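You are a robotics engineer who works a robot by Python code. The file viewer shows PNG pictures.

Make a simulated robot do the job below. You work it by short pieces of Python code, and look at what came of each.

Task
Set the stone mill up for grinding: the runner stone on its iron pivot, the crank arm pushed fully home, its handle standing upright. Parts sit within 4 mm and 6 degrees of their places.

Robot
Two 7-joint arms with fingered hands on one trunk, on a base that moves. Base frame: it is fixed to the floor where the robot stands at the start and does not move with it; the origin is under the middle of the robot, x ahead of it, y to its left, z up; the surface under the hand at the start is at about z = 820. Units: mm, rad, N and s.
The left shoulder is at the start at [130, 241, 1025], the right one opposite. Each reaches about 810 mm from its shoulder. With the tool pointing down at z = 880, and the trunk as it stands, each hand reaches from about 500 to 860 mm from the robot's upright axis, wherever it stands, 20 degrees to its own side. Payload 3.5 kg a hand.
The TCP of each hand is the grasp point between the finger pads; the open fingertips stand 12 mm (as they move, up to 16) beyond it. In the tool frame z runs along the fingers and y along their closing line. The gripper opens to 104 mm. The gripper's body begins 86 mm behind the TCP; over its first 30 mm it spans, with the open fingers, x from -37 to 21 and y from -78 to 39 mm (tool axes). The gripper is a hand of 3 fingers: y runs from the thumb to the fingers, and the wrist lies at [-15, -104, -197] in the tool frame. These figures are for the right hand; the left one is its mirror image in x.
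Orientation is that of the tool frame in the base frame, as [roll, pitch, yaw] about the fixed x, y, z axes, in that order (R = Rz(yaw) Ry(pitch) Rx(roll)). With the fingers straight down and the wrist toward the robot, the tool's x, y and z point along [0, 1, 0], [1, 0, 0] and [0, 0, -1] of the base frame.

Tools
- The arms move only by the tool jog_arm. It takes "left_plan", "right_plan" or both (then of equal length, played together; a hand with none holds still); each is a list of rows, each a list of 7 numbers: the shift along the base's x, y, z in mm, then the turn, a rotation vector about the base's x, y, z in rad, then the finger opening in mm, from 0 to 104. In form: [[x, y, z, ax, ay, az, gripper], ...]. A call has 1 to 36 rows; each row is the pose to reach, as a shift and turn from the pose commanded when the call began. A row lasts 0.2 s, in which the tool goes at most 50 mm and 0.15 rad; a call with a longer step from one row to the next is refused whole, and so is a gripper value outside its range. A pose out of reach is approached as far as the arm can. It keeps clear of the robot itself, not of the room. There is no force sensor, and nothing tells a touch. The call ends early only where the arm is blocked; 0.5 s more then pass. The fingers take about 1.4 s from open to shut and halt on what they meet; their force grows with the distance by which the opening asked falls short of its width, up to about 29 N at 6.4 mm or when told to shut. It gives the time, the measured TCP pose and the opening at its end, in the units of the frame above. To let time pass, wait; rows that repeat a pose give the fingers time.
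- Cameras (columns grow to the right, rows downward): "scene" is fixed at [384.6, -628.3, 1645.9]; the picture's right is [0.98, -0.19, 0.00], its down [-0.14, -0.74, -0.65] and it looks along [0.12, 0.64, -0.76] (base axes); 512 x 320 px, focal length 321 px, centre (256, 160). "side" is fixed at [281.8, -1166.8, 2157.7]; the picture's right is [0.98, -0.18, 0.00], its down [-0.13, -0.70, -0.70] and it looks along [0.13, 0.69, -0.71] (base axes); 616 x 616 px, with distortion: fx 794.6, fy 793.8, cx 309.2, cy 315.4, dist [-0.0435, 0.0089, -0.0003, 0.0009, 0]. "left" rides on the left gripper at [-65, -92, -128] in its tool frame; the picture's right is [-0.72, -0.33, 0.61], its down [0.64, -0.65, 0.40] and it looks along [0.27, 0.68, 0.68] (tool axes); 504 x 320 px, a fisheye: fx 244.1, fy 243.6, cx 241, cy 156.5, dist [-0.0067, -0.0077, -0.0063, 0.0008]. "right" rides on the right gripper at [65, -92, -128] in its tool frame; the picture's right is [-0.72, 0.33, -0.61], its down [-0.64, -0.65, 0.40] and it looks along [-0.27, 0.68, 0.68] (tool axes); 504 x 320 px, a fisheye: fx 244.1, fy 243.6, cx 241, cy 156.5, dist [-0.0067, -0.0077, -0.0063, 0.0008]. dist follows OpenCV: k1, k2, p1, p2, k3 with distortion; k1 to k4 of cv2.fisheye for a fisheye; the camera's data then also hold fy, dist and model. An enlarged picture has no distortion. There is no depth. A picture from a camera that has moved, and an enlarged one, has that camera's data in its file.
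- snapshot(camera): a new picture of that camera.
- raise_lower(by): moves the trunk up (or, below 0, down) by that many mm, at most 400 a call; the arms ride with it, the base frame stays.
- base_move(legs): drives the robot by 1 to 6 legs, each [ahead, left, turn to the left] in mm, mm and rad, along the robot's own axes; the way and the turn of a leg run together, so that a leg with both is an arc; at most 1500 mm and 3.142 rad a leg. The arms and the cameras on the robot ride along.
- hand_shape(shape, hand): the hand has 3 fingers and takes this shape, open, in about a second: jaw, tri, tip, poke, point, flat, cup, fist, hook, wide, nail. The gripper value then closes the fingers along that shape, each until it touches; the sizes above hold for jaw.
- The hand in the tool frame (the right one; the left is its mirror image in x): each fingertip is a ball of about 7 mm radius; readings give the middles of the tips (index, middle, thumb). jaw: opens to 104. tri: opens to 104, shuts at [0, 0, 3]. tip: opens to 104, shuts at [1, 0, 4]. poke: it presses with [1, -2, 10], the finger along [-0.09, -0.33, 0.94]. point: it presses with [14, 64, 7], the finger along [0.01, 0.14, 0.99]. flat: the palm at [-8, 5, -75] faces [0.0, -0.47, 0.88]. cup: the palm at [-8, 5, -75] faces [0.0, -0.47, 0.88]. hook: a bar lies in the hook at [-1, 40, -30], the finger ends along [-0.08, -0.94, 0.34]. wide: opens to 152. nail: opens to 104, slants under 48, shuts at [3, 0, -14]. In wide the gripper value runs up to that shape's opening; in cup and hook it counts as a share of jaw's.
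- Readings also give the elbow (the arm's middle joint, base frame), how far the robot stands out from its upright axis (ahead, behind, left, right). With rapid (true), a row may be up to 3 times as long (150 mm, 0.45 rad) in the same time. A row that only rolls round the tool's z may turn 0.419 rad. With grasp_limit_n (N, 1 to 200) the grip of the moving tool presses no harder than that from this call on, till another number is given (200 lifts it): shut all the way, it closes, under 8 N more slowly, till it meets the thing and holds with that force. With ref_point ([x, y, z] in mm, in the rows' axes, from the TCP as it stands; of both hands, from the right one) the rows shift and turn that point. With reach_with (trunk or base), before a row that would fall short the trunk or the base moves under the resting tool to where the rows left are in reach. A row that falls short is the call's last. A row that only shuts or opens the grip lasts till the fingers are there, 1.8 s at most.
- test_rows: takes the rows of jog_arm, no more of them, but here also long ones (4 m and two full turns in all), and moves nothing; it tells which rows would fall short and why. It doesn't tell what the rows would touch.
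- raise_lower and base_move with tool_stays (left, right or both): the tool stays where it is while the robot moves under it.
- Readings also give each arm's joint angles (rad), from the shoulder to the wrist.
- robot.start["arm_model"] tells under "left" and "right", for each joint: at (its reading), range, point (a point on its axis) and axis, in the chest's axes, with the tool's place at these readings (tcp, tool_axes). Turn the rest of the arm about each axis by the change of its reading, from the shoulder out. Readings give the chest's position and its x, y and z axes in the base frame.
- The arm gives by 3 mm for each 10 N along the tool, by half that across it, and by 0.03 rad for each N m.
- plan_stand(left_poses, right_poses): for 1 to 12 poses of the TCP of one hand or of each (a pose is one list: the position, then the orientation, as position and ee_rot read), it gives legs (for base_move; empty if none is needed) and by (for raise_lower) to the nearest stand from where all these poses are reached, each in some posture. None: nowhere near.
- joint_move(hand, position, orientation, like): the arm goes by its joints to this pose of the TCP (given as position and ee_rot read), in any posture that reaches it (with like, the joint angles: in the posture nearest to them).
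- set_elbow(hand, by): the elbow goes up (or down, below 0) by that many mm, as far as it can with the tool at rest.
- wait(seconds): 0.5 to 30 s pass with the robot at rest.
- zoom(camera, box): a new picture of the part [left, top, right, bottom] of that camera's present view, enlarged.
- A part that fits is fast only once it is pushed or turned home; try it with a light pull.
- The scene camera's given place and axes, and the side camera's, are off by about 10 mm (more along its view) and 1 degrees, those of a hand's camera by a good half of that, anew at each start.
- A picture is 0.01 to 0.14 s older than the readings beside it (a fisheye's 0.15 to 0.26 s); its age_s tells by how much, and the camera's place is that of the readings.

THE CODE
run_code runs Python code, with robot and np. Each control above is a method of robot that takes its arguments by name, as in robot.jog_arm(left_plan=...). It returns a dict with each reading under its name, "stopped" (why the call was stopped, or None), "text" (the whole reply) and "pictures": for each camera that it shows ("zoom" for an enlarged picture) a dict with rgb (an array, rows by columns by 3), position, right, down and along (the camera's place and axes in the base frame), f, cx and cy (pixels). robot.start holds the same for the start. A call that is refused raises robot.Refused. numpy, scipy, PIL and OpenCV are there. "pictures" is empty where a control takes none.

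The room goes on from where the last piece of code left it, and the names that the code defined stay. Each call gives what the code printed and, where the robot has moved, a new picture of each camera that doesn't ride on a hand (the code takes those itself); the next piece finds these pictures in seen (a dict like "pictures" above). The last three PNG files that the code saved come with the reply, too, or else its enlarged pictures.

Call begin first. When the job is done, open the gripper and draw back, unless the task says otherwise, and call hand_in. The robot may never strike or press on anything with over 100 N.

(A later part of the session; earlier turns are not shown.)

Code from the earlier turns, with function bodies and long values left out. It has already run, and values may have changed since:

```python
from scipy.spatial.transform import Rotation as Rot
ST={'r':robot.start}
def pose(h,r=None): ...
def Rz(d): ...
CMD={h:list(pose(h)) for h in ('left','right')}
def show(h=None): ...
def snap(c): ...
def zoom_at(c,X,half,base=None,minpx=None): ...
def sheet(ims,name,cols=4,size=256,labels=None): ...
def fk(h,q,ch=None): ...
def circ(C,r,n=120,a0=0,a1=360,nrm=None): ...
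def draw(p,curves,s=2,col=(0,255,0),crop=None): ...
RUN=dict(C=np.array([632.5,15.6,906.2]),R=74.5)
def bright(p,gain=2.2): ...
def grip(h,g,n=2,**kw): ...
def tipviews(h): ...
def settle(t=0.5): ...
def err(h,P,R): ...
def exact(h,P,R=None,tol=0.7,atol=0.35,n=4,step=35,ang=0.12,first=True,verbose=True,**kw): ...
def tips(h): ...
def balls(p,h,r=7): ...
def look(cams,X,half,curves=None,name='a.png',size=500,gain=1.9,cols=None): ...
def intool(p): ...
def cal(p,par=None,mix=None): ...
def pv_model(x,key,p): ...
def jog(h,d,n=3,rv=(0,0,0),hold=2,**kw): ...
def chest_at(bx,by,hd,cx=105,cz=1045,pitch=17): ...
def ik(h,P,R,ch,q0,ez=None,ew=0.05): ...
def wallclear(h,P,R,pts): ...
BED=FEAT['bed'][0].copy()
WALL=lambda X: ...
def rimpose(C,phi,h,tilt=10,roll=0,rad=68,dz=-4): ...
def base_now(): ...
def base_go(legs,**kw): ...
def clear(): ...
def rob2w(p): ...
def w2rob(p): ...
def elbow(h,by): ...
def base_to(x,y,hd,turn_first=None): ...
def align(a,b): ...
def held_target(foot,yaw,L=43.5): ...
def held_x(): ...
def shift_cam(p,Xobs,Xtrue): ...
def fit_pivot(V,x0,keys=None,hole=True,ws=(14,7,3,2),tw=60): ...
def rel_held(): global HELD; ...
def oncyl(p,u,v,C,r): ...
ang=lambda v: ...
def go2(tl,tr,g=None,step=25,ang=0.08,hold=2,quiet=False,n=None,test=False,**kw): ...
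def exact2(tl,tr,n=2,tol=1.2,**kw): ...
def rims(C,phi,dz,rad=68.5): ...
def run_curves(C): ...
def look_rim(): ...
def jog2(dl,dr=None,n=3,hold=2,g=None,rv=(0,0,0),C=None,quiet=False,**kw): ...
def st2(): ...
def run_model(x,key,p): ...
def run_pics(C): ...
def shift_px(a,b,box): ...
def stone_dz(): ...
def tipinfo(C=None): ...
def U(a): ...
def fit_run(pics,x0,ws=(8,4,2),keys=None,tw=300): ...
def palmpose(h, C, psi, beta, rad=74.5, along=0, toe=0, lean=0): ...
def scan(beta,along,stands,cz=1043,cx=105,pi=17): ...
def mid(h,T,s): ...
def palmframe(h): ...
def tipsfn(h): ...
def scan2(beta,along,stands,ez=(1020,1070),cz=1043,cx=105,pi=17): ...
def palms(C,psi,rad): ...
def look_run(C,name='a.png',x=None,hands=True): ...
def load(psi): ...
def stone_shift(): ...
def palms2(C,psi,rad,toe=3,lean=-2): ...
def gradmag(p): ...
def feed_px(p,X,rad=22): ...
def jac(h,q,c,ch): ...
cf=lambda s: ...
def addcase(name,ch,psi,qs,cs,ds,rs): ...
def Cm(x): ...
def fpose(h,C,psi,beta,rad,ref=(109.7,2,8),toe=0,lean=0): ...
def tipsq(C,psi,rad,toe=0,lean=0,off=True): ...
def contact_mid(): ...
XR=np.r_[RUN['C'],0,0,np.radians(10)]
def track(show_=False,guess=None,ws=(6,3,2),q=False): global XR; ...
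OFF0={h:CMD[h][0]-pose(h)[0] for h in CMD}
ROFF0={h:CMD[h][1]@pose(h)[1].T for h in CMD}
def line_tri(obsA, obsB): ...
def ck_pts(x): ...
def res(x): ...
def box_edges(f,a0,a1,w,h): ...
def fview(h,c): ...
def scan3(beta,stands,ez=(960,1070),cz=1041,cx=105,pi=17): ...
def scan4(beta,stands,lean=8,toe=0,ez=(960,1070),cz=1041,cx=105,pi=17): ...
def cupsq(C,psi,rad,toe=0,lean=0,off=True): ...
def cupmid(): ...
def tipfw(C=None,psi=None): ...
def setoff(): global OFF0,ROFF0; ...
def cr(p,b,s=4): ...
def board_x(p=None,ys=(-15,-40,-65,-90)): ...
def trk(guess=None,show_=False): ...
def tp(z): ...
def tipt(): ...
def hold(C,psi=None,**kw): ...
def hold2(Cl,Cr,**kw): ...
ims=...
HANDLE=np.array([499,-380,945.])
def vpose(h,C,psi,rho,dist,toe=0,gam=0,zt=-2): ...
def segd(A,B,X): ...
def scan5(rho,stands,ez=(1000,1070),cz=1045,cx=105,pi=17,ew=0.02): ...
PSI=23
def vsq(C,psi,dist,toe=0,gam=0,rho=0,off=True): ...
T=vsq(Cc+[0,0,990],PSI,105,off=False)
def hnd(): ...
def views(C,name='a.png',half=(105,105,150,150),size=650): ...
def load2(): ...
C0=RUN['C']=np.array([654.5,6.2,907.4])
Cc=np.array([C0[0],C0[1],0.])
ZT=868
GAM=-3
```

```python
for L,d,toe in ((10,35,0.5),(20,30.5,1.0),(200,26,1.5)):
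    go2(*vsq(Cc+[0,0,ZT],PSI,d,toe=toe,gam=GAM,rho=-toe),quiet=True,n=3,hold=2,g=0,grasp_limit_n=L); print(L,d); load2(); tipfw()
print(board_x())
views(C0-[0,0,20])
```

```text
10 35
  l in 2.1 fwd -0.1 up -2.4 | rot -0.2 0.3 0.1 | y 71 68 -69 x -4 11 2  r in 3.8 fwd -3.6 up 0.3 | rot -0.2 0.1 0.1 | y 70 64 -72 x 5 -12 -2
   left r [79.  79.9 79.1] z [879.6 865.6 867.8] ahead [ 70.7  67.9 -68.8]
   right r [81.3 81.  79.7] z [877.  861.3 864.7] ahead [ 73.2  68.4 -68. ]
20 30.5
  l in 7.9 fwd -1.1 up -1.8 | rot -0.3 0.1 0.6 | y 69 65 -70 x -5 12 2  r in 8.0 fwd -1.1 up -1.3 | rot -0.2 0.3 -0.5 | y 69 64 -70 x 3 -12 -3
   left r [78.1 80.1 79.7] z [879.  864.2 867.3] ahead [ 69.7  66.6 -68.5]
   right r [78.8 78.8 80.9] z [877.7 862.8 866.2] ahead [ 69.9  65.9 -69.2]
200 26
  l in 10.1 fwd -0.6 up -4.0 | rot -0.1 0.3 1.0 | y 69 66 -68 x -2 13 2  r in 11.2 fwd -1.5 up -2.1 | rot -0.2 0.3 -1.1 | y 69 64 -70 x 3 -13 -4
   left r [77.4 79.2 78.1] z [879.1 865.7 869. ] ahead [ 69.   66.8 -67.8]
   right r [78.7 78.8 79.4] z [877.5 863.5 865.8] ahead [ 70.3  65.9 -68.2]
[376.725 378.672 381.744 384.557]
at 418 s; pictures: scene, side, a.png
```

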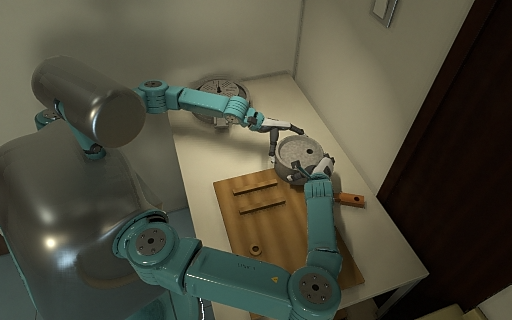

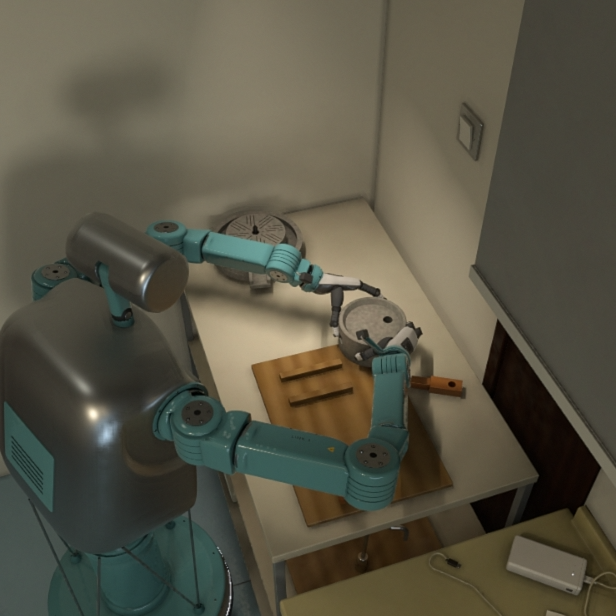

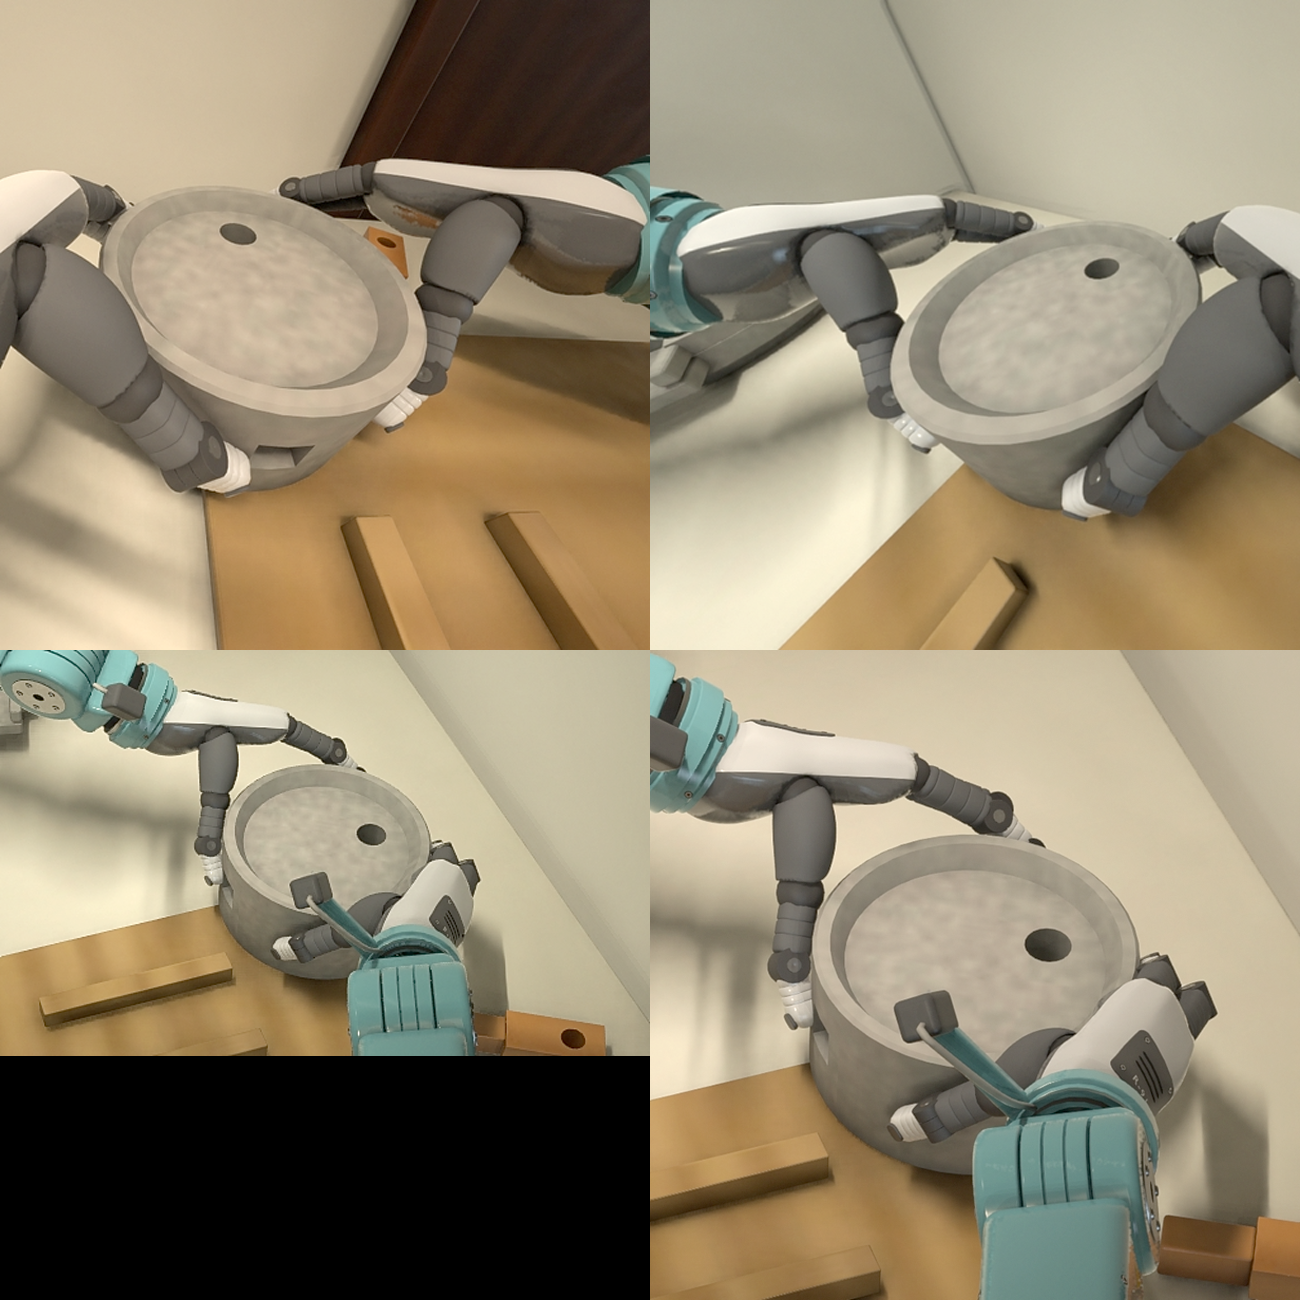

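```python
REL2={}
def track2(guess=None,show_=False,ws=(6,3,2),q=False,name='a.png'):
    global XR
    psi=ang(pose('left')[1][:,1]+pose('right')[1][:,1]); xs=[]; ims=[]; s=''
    keys={'left':[('in',psi+160,psi+440),('floor',psi+220,psi+410),('feed',0,1)],'right':[('in',psi-80,psi+200),('floor',psi-50,psi+140),('feed',0,1)]}
    for h in ('left','right'):
        P,R=pose(h)
        if guess is not None or h not in REL2: x0=np.array(XR if guess is None else guess,float)
        else:
            c,a,fd=REL2[h]; a=R@a; x0=np.r_[P+R@c,np.cross([0,0,1],a)[:2],np.radians(ang(R@fd))]
        p=cal(zoom_at(h,x0[:3]-[0,0,8],80,cal(snap(h))),mix=1.0); best=None
        for dz in (0,-3,3,-7,7):
            xi=x0.copy(); xi[2]+=dz
            x,e=fit_run([p],xi,ws=ws,keys=keys,tw=10)
            if best is None or e<best[1]: best=(x,e)
            if e<0.22: break
        x,e=best; xs.append(x); a=Rot.from_rotvec([x[3],x[4],0]).apply([0,0,1.])
        REL2[h]=(R.T@(x[:3]-P),R.T@a,R.T@U(np.degrees(x[5])))
        s+=' | %s depth %s tcp %.1f res %.2f'%(h[0],np.round(-(tips(h)-x[:3])@a,1),-(P-x[:3])@a,e)
        ims.append(draw(bright(p,1.7),[run_model(x,k,p) for k in [('in',0,360),('floor',0,360),('feed',0,1)]],1.2))
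    XR=np.mean(xs,0); tl=np.degrees(XR[3:5])
    if not q: print('  t%.1f stone'%ST['r']['time'],np.round(XR[:3],1),'diff',np.round(xs[0][:3]-xs[1][:3],1),'roll %.1f pitchdown %.1f yaw %.1f'%(tl@U(psi)[:2],tl@U(psi+90)[:2],np.degrees(XR[5])),s)
    if show_: sheet(ims,name,2,600)
    return XR
track2([*C0,0,0,np.radians(6)],True,name='b.png')
VS=dict(dist=24,toe=1.3,gam=GAM,rho=-0.5)
def vhold(C,psi=None,**kw):
    return go2(*vsq(C,PSI if psi is None else psi,**VS),quiet=True,**kw)
vhold(Cc+[0,0,ZT+8],n=3,hold=0); load2()
vhold(Cc+[0,0,ZT+18],n=4,hold=1); load2(); tipfw()
track2(show_=True); print(board_x())
```

```text
t417.9 stone [653.6   5.7 907.8] diff [ 0.  -1.1 -0.7] roll -0.2 pitchdown 0.1 yaw 6.0  | l depth [28.  41.5 38.6] tcp 35.8 res 0.19 | r depth [30.8 44.9 42.6] tcp 38.7 res 0.18
  l in 11.3 fwd -1.6 up 1.7 | rot 0.4 1.0 0.8 | y 69 65 -69 x -1 13 7  r in 12.4 fwd -3.1 up 4.0 | rot -0.8 0.7 -1.4 | y 68 64 -69 x 2 -14 -7
  l in 9.9 fwd -4.3 up 8.8 | rot 0.6 1.1 1.2 | y 70 66 -67 x -1 14 10  r in 12.1 fwd -5.4 up 10.0 | rot -0.9 0.9 -1.8 | y 69 65 -68 x 1 -15 -11
   left r [81.7 81.7 74.8] z [882.7 869.3 869.4] ahead [ 74.1  70.2 -62.9]
   right r [82.8 83.5 76.7] z [881.3 866.8 868.4] ahead [ 74.5  70.9 -62.7]
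  t419.9 stone [658.    6.6 910.1] diff [ 0.4 -0.7 -1.8] roll -0.2 pitchdown -0.7 yaw 6.1  | l depth [27.1 40.5 38.8] tcp 32.1 res 0.17 | r depth [30.8 45.3 41.8] tcp 35.4 res 0.18
[378.166 380.863 383.474 386.506]
at 420 s; pictures: scene, side, b.png, a.png
```

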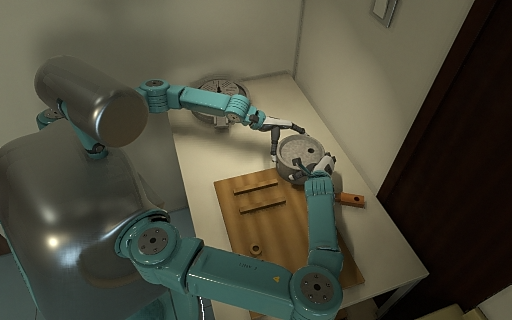

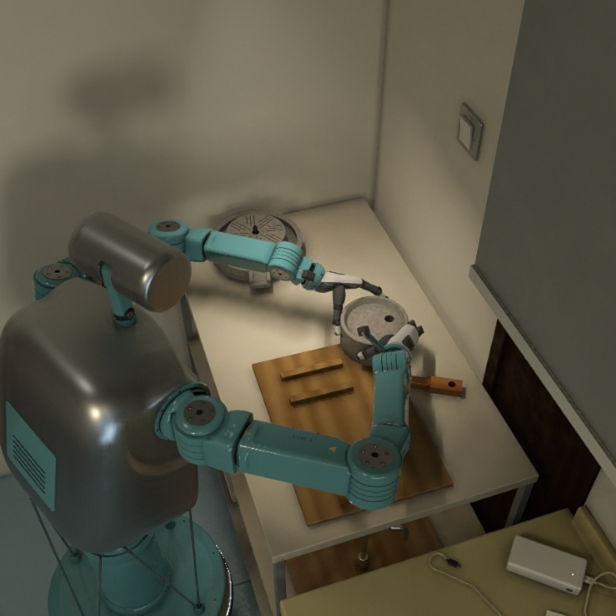

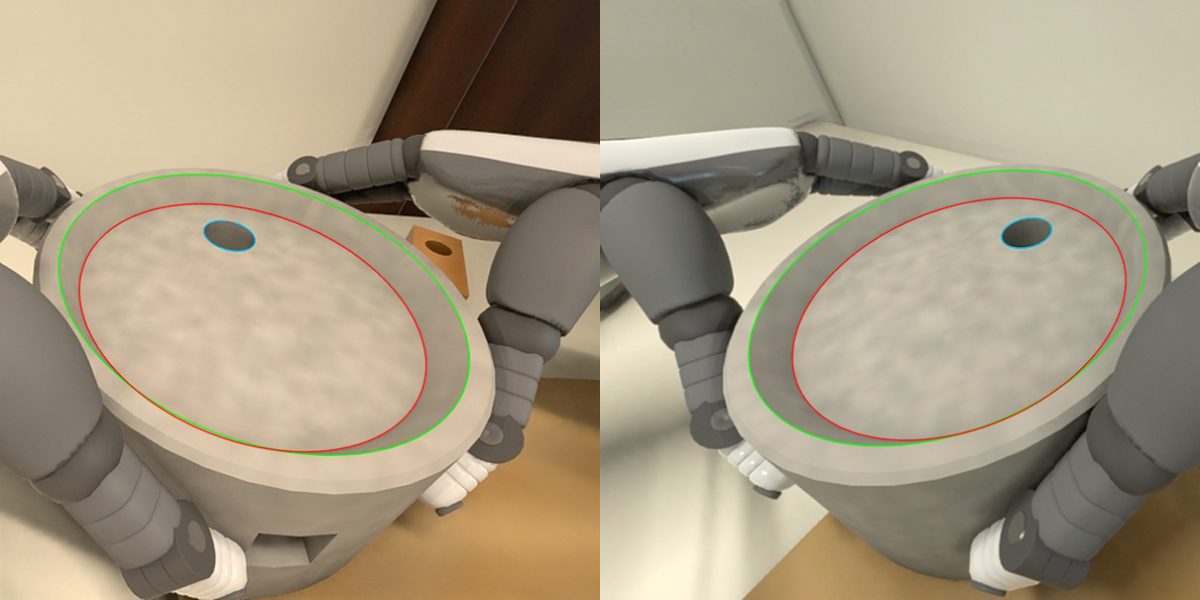

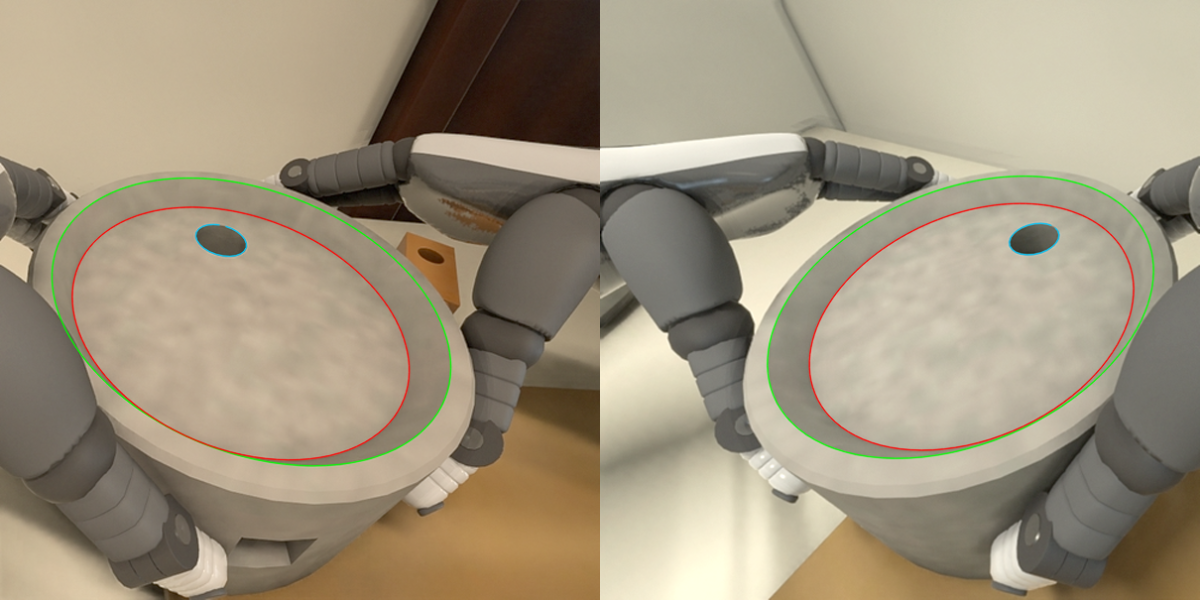

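```python
vhold(Cc+[0,0,ZT+25],n=3,hold=1); load2(); track2()
for i in range(4):
    settle(2.0); load2(); track2()
track2(show_=True); show(); hnd()
```

```text
l in 8.6 fwd -4.5 up 8.7 | rot 0.7 1.0 1.4 | y 69 66 -69 x -1 14 11  r in 12.8 fwd -4.7 up 11.6 | rot -0.9 0.8 -1.9 | y 69 65 -68 x 1 -15 -11
  t420.9 stone [657.4   5.5 915.2] diff [ 0.5 -0.6  0.5] roll -0.5 pitchdown -1.5 yaw 6.0  | l depth [27.4 40.2 37.1] tcp 31.2 res 0.17 | r depth [30.5 45.  39.7] tcp 34.2 res 0.19
  l in 8.9 fwd -4.6 up 9.9 | rot 0.7 1.0 1.5 | y 69 66 -69 x -1 14 11  r in 13.1 fwd -5.2 up 11.9 | rot -1.0 0.8 -1.9 | y 69 65 -68 x 1 -15 -11
  t422.9 stone [657.5   5.5 914.3] diff [-0.5 -0.3 -0.8] roll -0.4 pitchdown -1.6 yaw 5.9  | l depth [27.2 40.1 36.9] tcp 31.0 res 0.17 | r depth [30.6 45.  39.7] tcp 34.2 res 0.18
  l in 8.9 fwd -4.7 up 10.0 | rot 0.7 1.0 1.5 | y 69 66 -69 x -1 14 11  r in 13.0 fwd -5.2 up 12.0 | rot -1.0 0.8 -1.9 | y 69 65 -68 x 1 -15 -11
  t424.9 stone [657.6   5.5 914.3] diff [-0.4 -0.3 -0.8] roll -0.3 pitchdown -1.6 yaw 6.0  | l depth [27.2 40.1 37. ] tcp 31.0 res 0.19 | r depth [30.5 45.  39.7] tcp 34.3 res 0.20
  l in 8.9 fwd -4.6 up 10.0 | rot 0.8 1.0 1.4 | y 69 66 -69 x -1 14 11  r in 13.1 fwd -5.2 up 12.0 | rot -1.0 0.8 -1.9 | y 69 65 -68 x 1 -15 -11
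  t426.9 stone [657.5   5.5 914.2] diff [-0.4 -0.3 -0.8] roll -0.3 pitchdown -1.6 yaw 5.9  | l depth [27.2 40.1 36.9] tcp 31.0 res 0.19 | r depth [30.6 45.  39.7] tcp 34.2 res 0.19
  l in 8.9 fwd -4.6 up 10.0 | rot 0.8 1.0 1.4 | y 69 66 -69 x -1 14 11  r in 13.1 fwd -5.2 up 12.1 | rot -1.0 0.8 -1.9 | y 69 65 -68 x 1 -15 -11
  t428.9 stone [657.5   5.5 914.2] diff [-0.5 -0.3 -0.7] roll -0.3 pitchdown -1.6 yaw 5.9  | l depth [27.2 40.1 37. ] tcp 31.0 res 0.19 | r depth [30.6 45.  39.7] tcp 34.3 res 0.19
  t428.9 stone [657.6   5.5 914.2] diff [-0.4 -0.3 -0.7] roll -0.3 pitchdown -1.6 yaw 5.9  | l depth [27.3 40.1 37. ] tcp 31.0 res 0.19 | r depth [30.6 45.  39.7] tcp 34.2 res 0.19
left P [646.8  36.1 882.7] err [ -2.517   8.902 -13.462] rerr(deg) [0.885 0.556 1.631] gap 124.1 elb [231.5, 265.4, 984.9] q [1.646, 0.188, -1.405, 1.346, 1.04, -0.63, 1.401]
right P [672.8 -23.8 880.6] err [ 10.586 -12.893 -12.352] rerr(deg) [-1.577  0.554 -1.975] gap 122.4 elb [520.2, -467.6, 1040.8] q [1.873, 1.147, -1.744, 1.857, 1.255, -0.389, 1.365]
t 428.9 base [23.4, -187.6, 0.563] out [731.0, 240.0, 336.0, 572.0] chest [112.5, -130.2, 1050.9]
right arm axis to handle top 102
at 429 s; pictures: scene, side, a.png
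```

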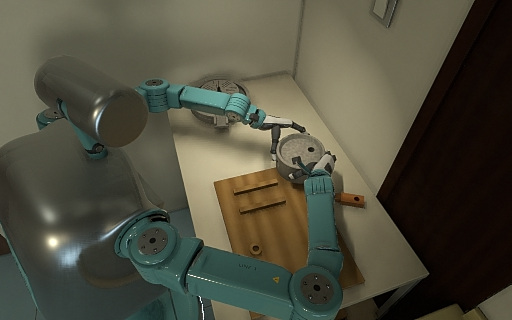

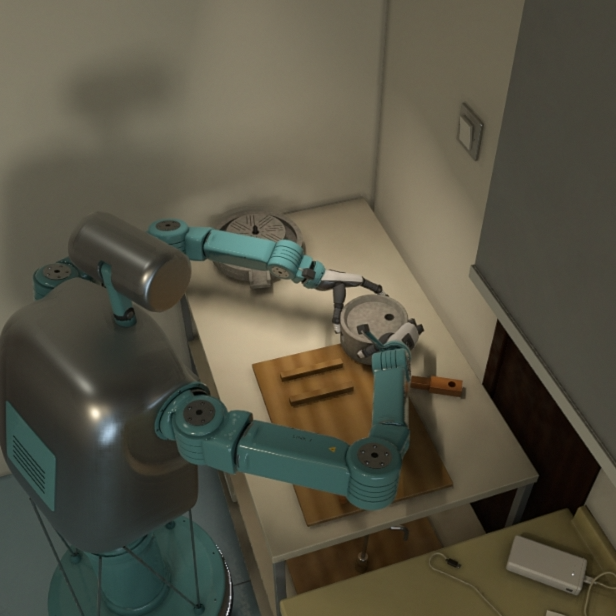

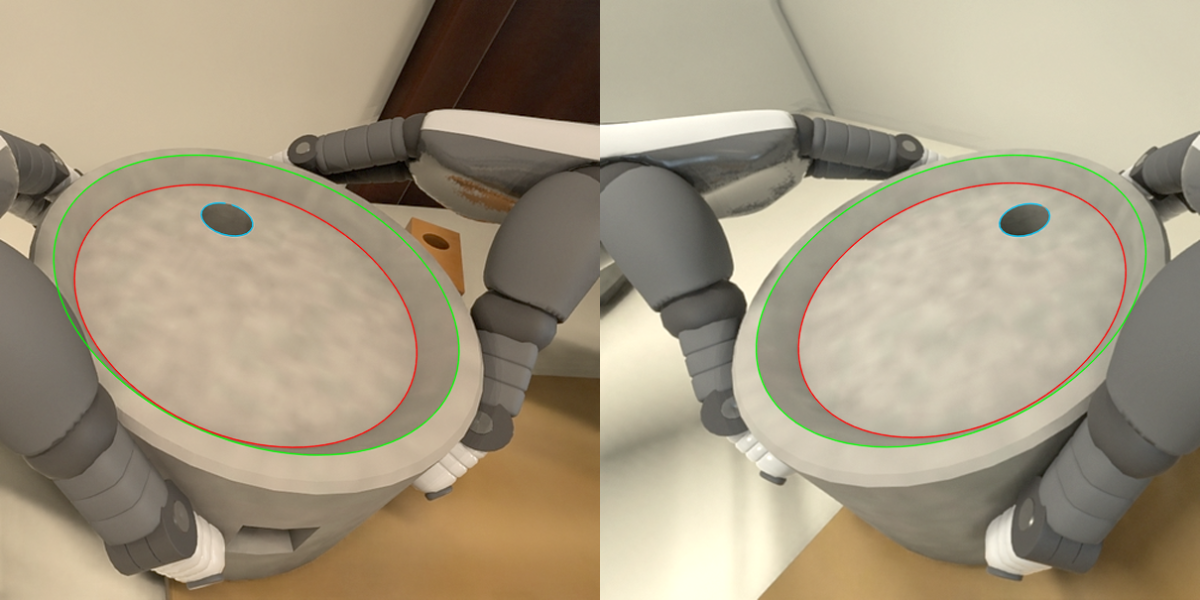

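```python
VS=dict(dist=21.5,toe=1.5,gam=GAM+1.0,rho=-0.5)
vhold(Cc+[0,0,ZT+26],n=3,hold=1); load2(); track2()
jog2([0,0,14],n=1,hold=0,quiet=True); 
jog2([0,0,-10],n=1,hold=1,quiet=True); load2(); track2()
```

```text
l in 12.6 fwd -6.0 up 10.7 | rot 0.9 0.9 1.7 | y 69 66 -68 x -0 14 11  r in 13.5 fwd -6.4 up 11.1 | rot -0.8 0.5 -2.0 | y 69 65 -68 x 0 -15 -11
  t429.7 stone [658.5   7.6 915.1] diff [ 0.  -0.5 -2.4] roll -0.3 pitchdown -0.9 yaw 6.0  | l depth [27.6 40.1 36.5] tcp 30.8 res 0.19 | r depth [30.7 44.7 39.5] tcp 33.9 res 0.18
  l in 12.3 fwd -5.4 up 10.1 | rot 1.0 0.9 1.5 | y 69 66 -68 x -0 14 11  r in 14.0 fwd -5.1 up 11.1 | rot -0.7 0.5 -2.1 | y 69 65 -68 x 0 -15 -12
  t431.0 stone [658.    6.7 919. ] diff [-0.1 -0.3 -2.6] roll 0.2 pitchdown -1.0 yaw 5.8  | l depth [27.4 39.9 36.2] tcp 30.4 res 0.17 | r depth [30.8 44.8 40.2] tcp 33.8 res 0.19
at 431 s; pictures: scene, side, 1159_zoom.png, 1163_zoom.png, 1165_zoom.png
```

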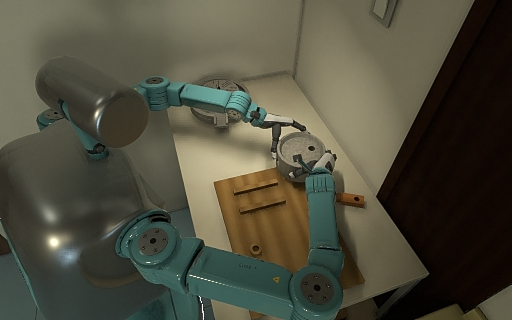

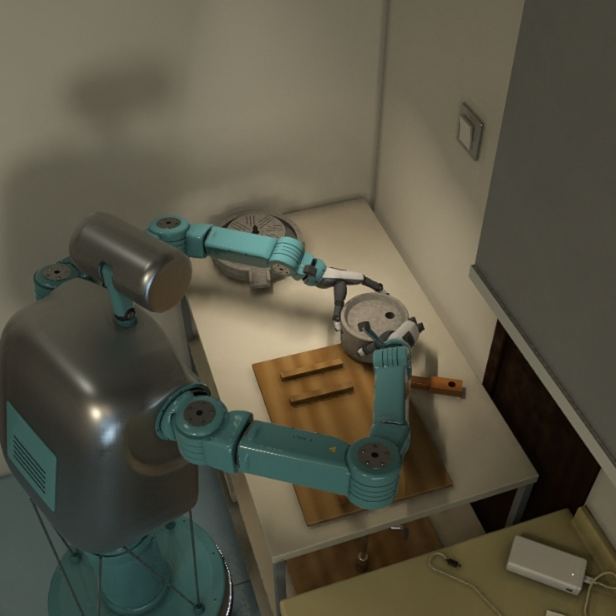

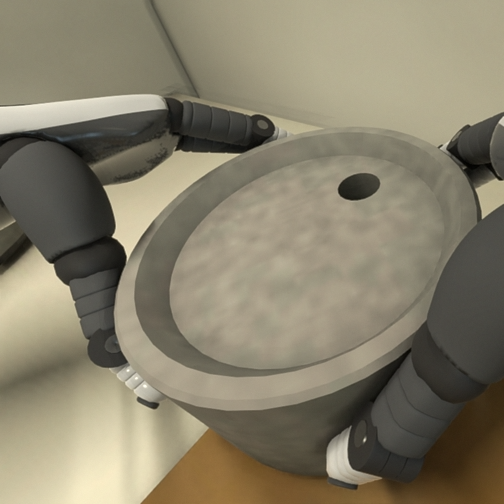

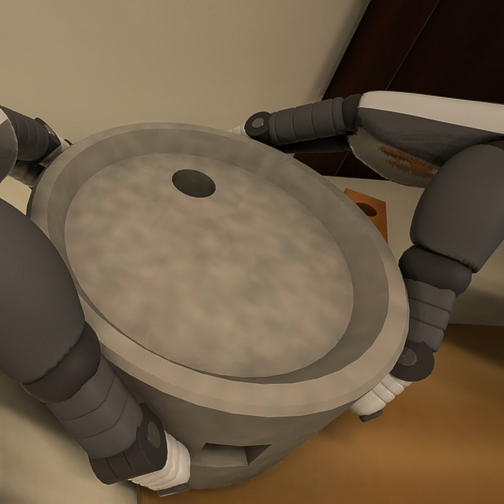

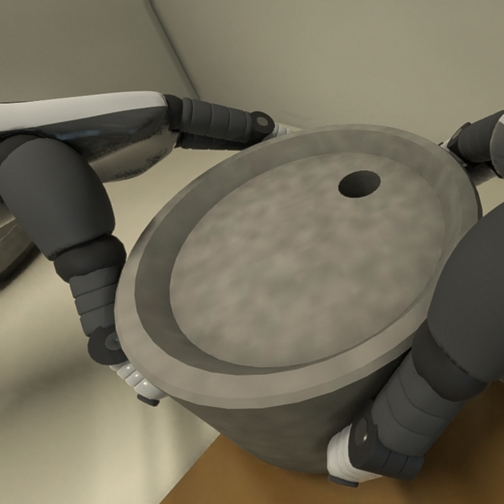

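```python
def base_turn(deg):
    global PSI,OFF0,ROFF0,CH
    b0,h0=base_now(); r=base_go([[0,0,np.radians(deg)]]); b1,h1=base_now(); D=Rz(h1-h0)
    PSI+=h1-h0; OFF0={h:D@OFF0[h] for h in OFF0}; ROFF0={h:D@ROFF0[h]@D.T for h in ROFF0}
    print('PSI',PSI)
def vcen():
    # commanded grip centre, from the present commands
    T=vsq(np.zeros(3),PSI,**VS); return np.mean([CMD[h][0]-t[0] for h,t in zip(('left','right'),T)],0)
print(vcen())
base_turn(6); load2(); track2(); print(vcen()); hnd()
```

```text
[654.5   6.2 898. ]
time: 432.2
left P [620.6 100.6 888.5] err [ -4.442  11.912 -13.562] rerr(deg) [1.079 0.629 1.746] gap 124.1 elb [189.6, 283.2, 993.8] q [1.679, 0.187, -1.419, 1.339, 1.086, -0.641, 1.398]
right P [651.4  44.2 886. ] err [ 12.238 -12.486 -11.352] rerr(deg) [-1.232  0.3   -2.089] gap 122.5 elb [546.2, -411.4, 1043.1] q [1.888, 1.147, -1.735, 1.857, 1.302, -0.41, 1.339]
t 432.2 base [21.8, -184.1, 0.667] out [732.0, 240.0, 335.0, 572.0] chest [106.4, -121.1, 1048.4]
left wall clearance {'sh': 293, 'el': 116, 'wr': 262, 'cam': 390, 'tips': 385}
PSI 28.95876106936057
  l in 12.3 fwd -5.4 up 10.1 | rot 1.0 0.9 1.5 | y 69 66 -67 x -0 14 11  r in 14.0 fwd -5.1 up 11.1 | rot -0.7 0.5 -2.1 | y 69 65 -67 x 0 -15 -13
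  t432.2 stone [634.4  71.5 919.1] diff [-0.3 -0.4 -1.3] roll 0.3 pitchdown -1.2 yaw 11.5  | l depth [27.4 39.9 35.9] tcp 30.2 res 0.18 | r depth [30.8 44.7 41. ] tcp 33.6 res 0.18
[631.057  70.627 898.15 ]
right arm axis to handle top 97
at 432 s; pictures: scene, side, 1169_zoom.png, 1171_zoom.png
```

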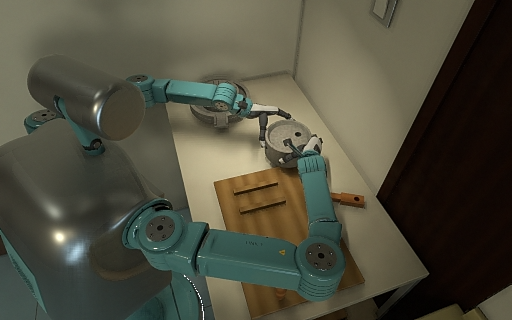

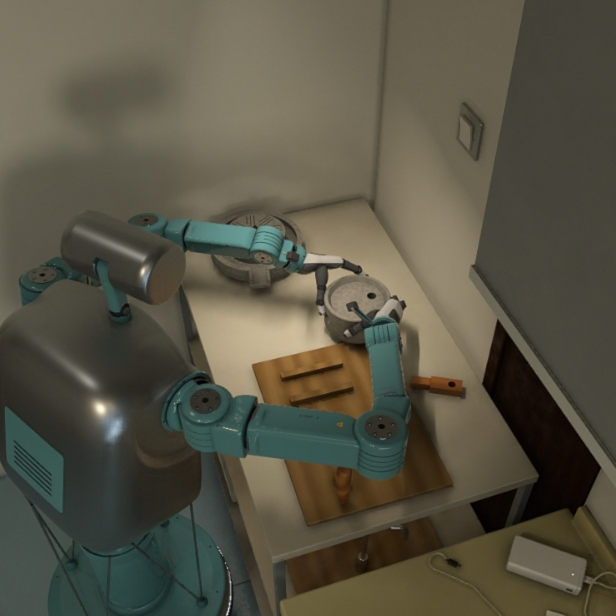

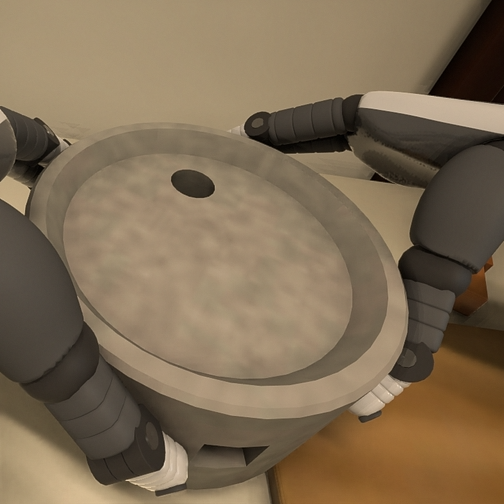

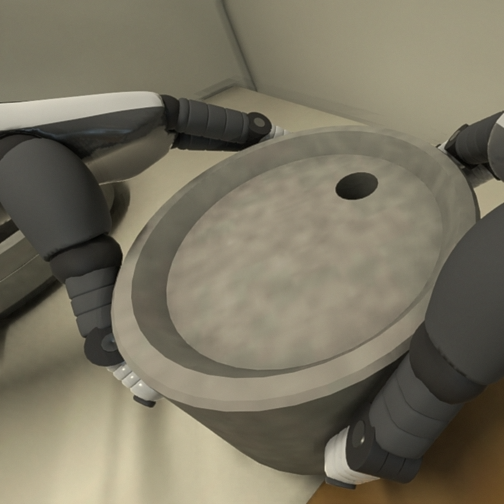

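```python
CV=vcen()
b,hd=base_now(); dvec=XR[:3]-b; dvec[2]=0; rad_=np.linalg.norm(dvec); db=BED-b; db[2]=0
print(rad_,np.linalg.norm(db),ang(dvec),ang(db),hd)
VS['gam']=GAM+2.0
C1=CV+dvec/rad_*(np.linalg.norm(db)-rad_)
vhold((CV+C1)/2,PSI+4.5,n=5,hold=0)
PSI+=9; vhold(C1,n=5,hold=1); CV=C1
load2(); track2(); show(); clear(); hnd()
```

```text
663.7945588640455 701.6259151320154 22.647317925834535 52.80786245583214 38.216284935225914
  l in 9.9 fwd -6.8 up 11.6 | rot 1.1 0.9 1.4 | y 69 66 -67 x -0 14 13  r in 15.6 fwd -3.9 up 11.3 | rot -0.7 0.4 -2.1 | y 70 66 -66 x -0 -16 -12
  t434.9 stone [670.   86.8 917.5] diff [ 0.1  0.  -0.5] roll -2.2 pitchdown -0.5 yaw 20.2  | l depth [27.4 39.5 36.4] tcp 29.9 res 0.17 | r depth [29.4 44.6 39.2] tcp 32.5 res 0.19
left P [653.4 112.2 886.2] err [ -3.93   10.518 -15.113] rerr(deg) [0.944 0.76  1.598] gap 124.1 elb [206.4, 260.3, 993.7] q [1.681, 0.087, -1.403, 1.211, 0.93, -0.698, 1.574]
right P [690.4  60.2 886.5] err [ 13.697 -12.607 -11.603] rerr(deg) [-1.176  0.102 -2.137] gap 122.9 elb [560.4, -372.5, 1025.8] q [1.766, 1.009, -1.55, 1.496, 1.99, -0.546, 0.525]
t 434.9 base [21.7, -184.1, 0.669] out [759.0, 240.0, 306.0, 544.0] chest [106.5, -121.1, 1048.4]
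left wall clearance {'sh': 294, 'el': 141, 'wr': 280, 'cam': 398, 'tips': 369}
right arm axis to handle top 86
at 435 s; pictures: scene, side, 1176_zoom.png, 1178_zoom.png
```

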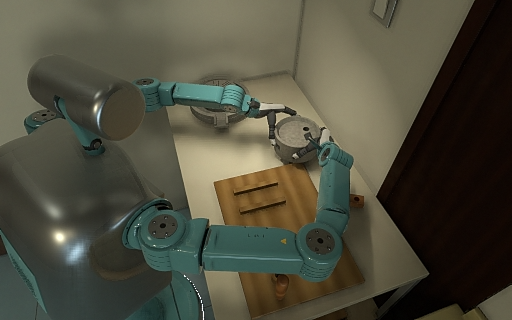

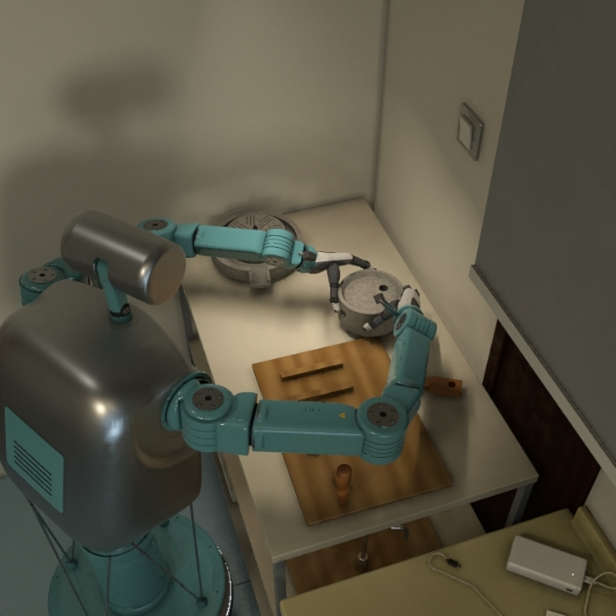

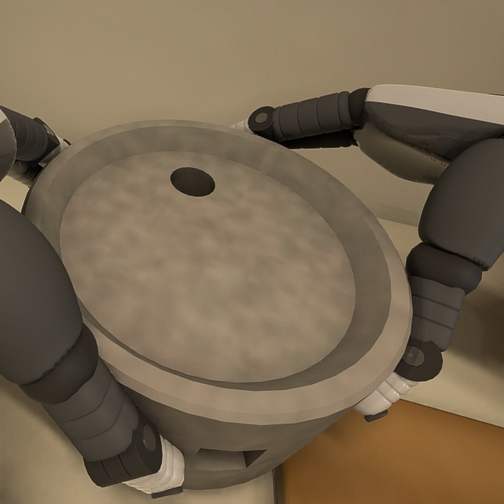

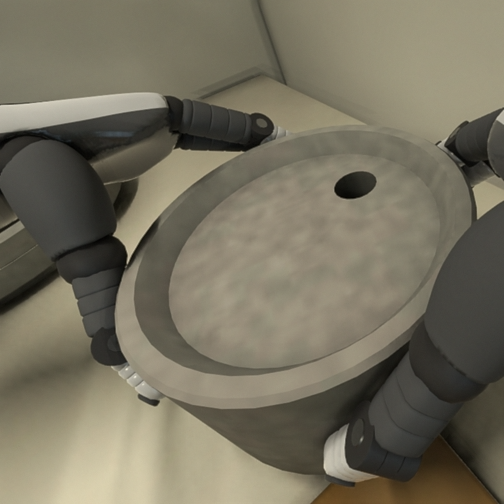

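```python
TILT=[0.,0.]
def vT(C,psi=None):
    psi=PSI if psi is None else psi
    D=Rot.from_rotvec(np.radians(TILT[0])*U(psi)+np.radians(TILT[1])*U(psi+90)).as_matrix()
    return [(C+D@(P-C),D@R) for P,R in vsq(C,psi,**VS)]
def vhold(C,psi=None,**kw): return go2(*vT(np.array(C,float),psi),quiet=True,**kw)
def vcen():
    T=vT(np.zeros(3)); return np.mean([CMD[h][0]-t[0] for h,t in zip(('left','right'),T)],0)
VS['dist']=21.0
TILT=[1.0,0.2]; vhold(CV+[0,0,20],n=5,hold=0); load2(); track2()
TILT=[1.8,0.4]; CV=CV+[0,0,85]; vhold(CV,n=12,hold=1); load2(); track2(); show(); clear(); hnd()
```

```text
l in 11.7 fwd -6.2 up 9.2 | rot 0.8 1.1 1.7 | y 69 66 -67 x -0 14 14  r in 15.3 fwd -4.6 up 11.5 | rot -0.9 0.6 -2.0 | y 70 66 -66 x -0 -16 -12
  t436.2 stone [670.1  87.  938.5] diff [-1.  -0.1  0.3] roll -0.5 pitchdown -0.2 yaw 20.3  | l depth [27.3 39.6 35.9] tcp 29.5 res 0.18 | r depth [29.5 44.6 38.9] tcp 32.5 res 0.20
  l in 10.4 fwd -5.6 up 9.6 | rot 0.9 0.9 2.0 | y 69 66 -67 x -0 14 14  r in 15.1 fwd -4.9 up 11.8 | rot -0.8 0.7 -1.7 | y 70 66 -66 x -0 -16 -13
  t438.9 stone [ 671.    85.8 1002.9] diff [ 0.  -1.5 -0.8] roll 1.0 pitchdown -0.2 yaw 20.8  | l depth [27.  39.3 35.9] tcp 29.3 res 0.19 | r depth [29.5 44.5 39.5] tcp 32.3 res 0.19
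left P [652.6 111.4 973.8] err [ -5.123  10.183 -13.048] rerr(deg) [0.826 0.705 2.22 ] gap 124.1 elb [212.3, 258.4, 1044.9] q [1.848, 0.061, -1.347, 1.185, 1.091, -0.85, 1.515]
right P [690.5  61.6 970.5] err [ 14.112 -11.607 -12.099] rerr(deg) [-1.388  0.211 -1.724] gap 122.9 elb [563.3, -369.5, 1056.5] q [1.911, 1.004, -1.506, 1.473, 2.009, -0.71, 0.618]
t 438.9 base [21.8, -184.1, 0.669] out [759.0, 240.0, 300.0, 543.0] chest [107.5, -121.2, 1049.5]
left wall clearance {'sh': 294, 'el': 146, 'wr': 284, 'cam': 403, 'tips': 369}
right arm axis to handle top 110
at 439 s; pictures: scene, side, 1184_zoom.png, 1187_zoom.png, 1189_zoom.png
```

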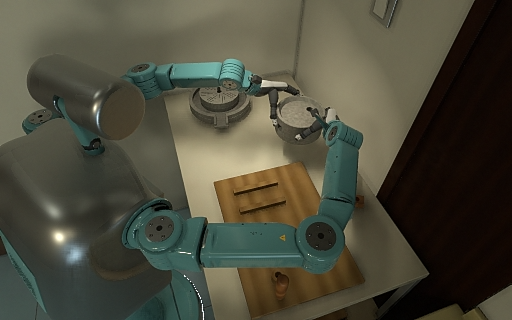

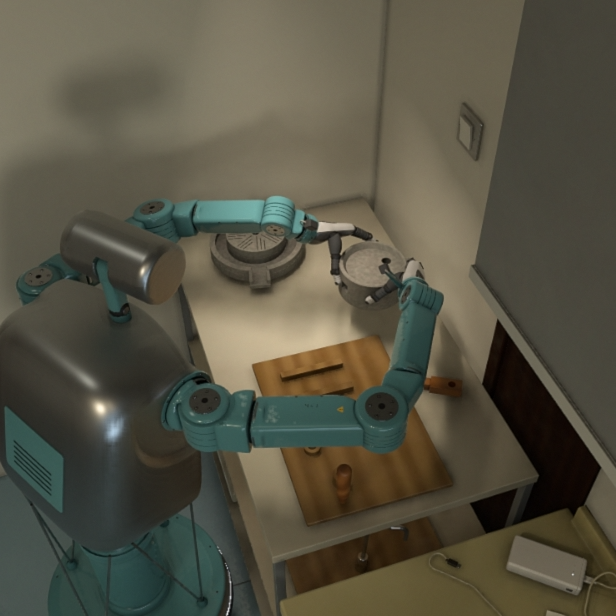

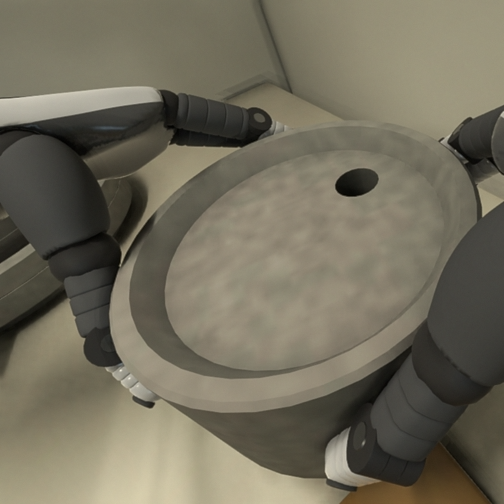

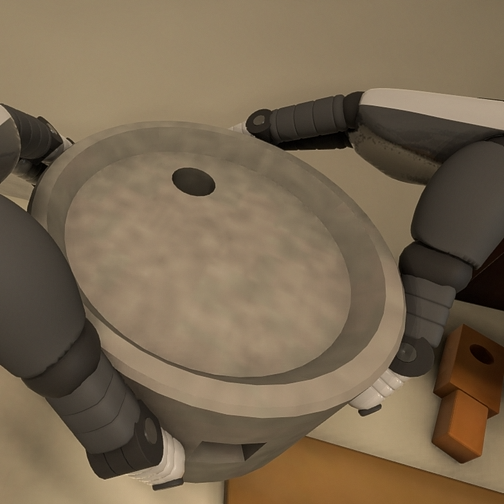

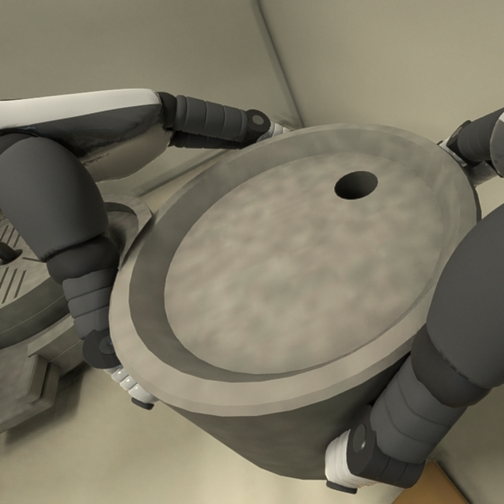

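```python
b,hd=base_now(); P,T,pts=fk('left',ST['r']['left_joint angles'])
for dg in (10,20,25,30.5):
    D=Rz(dg); pp=[b+D@(p-b) for p in pts]; w=wallclear('left',b+D@(P-b),D@T,pp); w['tips']=WALL(b+(tips('left')-b)@D.T).min()-10; print(dg,{k:int(v) for k,v in w.items()})
base_turn(17); load2(); track2(); CV=vcen()
pr=cal(snap('right')); pl=cal(snap('left'))
cs=lambda p:[circ(BED,74.5),circ(BED,6),np.array([BED,BED+[0,0,22]])]
sheet([draw(bright(pl,1.6),cs(pl),2),draw(bright(pr,1.6),cs(pr),2)],'a.png',1,1000)
```

```text
10 {'sh': 300, 'el': 109, 'wr': 203, 'cam': 309, 'tips': 249}
20 {'sh': 315, 'el': 85, 'wr': 127, 'cam': 224, 'tips': 140}
25 {'sh': 325, 'el': 79, 'wr': 93, 'cam': 186, 'tips': 91}
30.5 {'sh': 338, 'el': 77, 'wr': 60, 'cam': 147, 'tips': 42}
time: 440.3
left P [537.4 284.1 973.8] err [ -7.904   8.214 -13.048] rerr(deg) [0.581 0.917 2.22 ] gap 124.1 elb [72.9, 296.0, 1048.2] q [1.848, 0.059, -1.347, 1.185, 1.089, -0.848, 1.517]
right P [587.6 247.2 970.2] err [ 16.912  -6.918 -12.099] rerr(deg) [-1.388 -0.209 -1.724] gap 122.9 elb [592.8, -205.9, 1056.4] q [1.911, 1.004, -1.506, 1.471, 2.011, -0.712, 0.616]
t 440.3 base [24.7, -182.4, 0.969] out [759.0, 240.0, 299.0, 544.0] chest [85.5, -100.5, 1049.3]
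left wall clearance {'sh': 312, 'el': 93, 'wr': 150, 'cam': 249, 'tips': 170}
PSI 55.147494923285265
  l in 10.4 fwd -5.6 up 9.6 | rot 0.9 0.9 2.0 | y 69 66 -67 x -0 14 14  r in 15.1 fwd -4.9 up 11.8 | rot -0.8 0.7 -1.7 | y 70 66 -66 x -0 -16 -13
  t440.3 stone [ 562.   264.7 1002.5] diff [ 0.8 -0.9 -0.2] roll 0.7 pitchdown -0.5 yaw 38.0  | l depth [27.1 39.3 35.4] tcp 29.1 res 0.19 | r depth [29.5 44.5 39.1] tcp 32.1 res 0.19
at 440 s; pictures: scene, side, a.png
```

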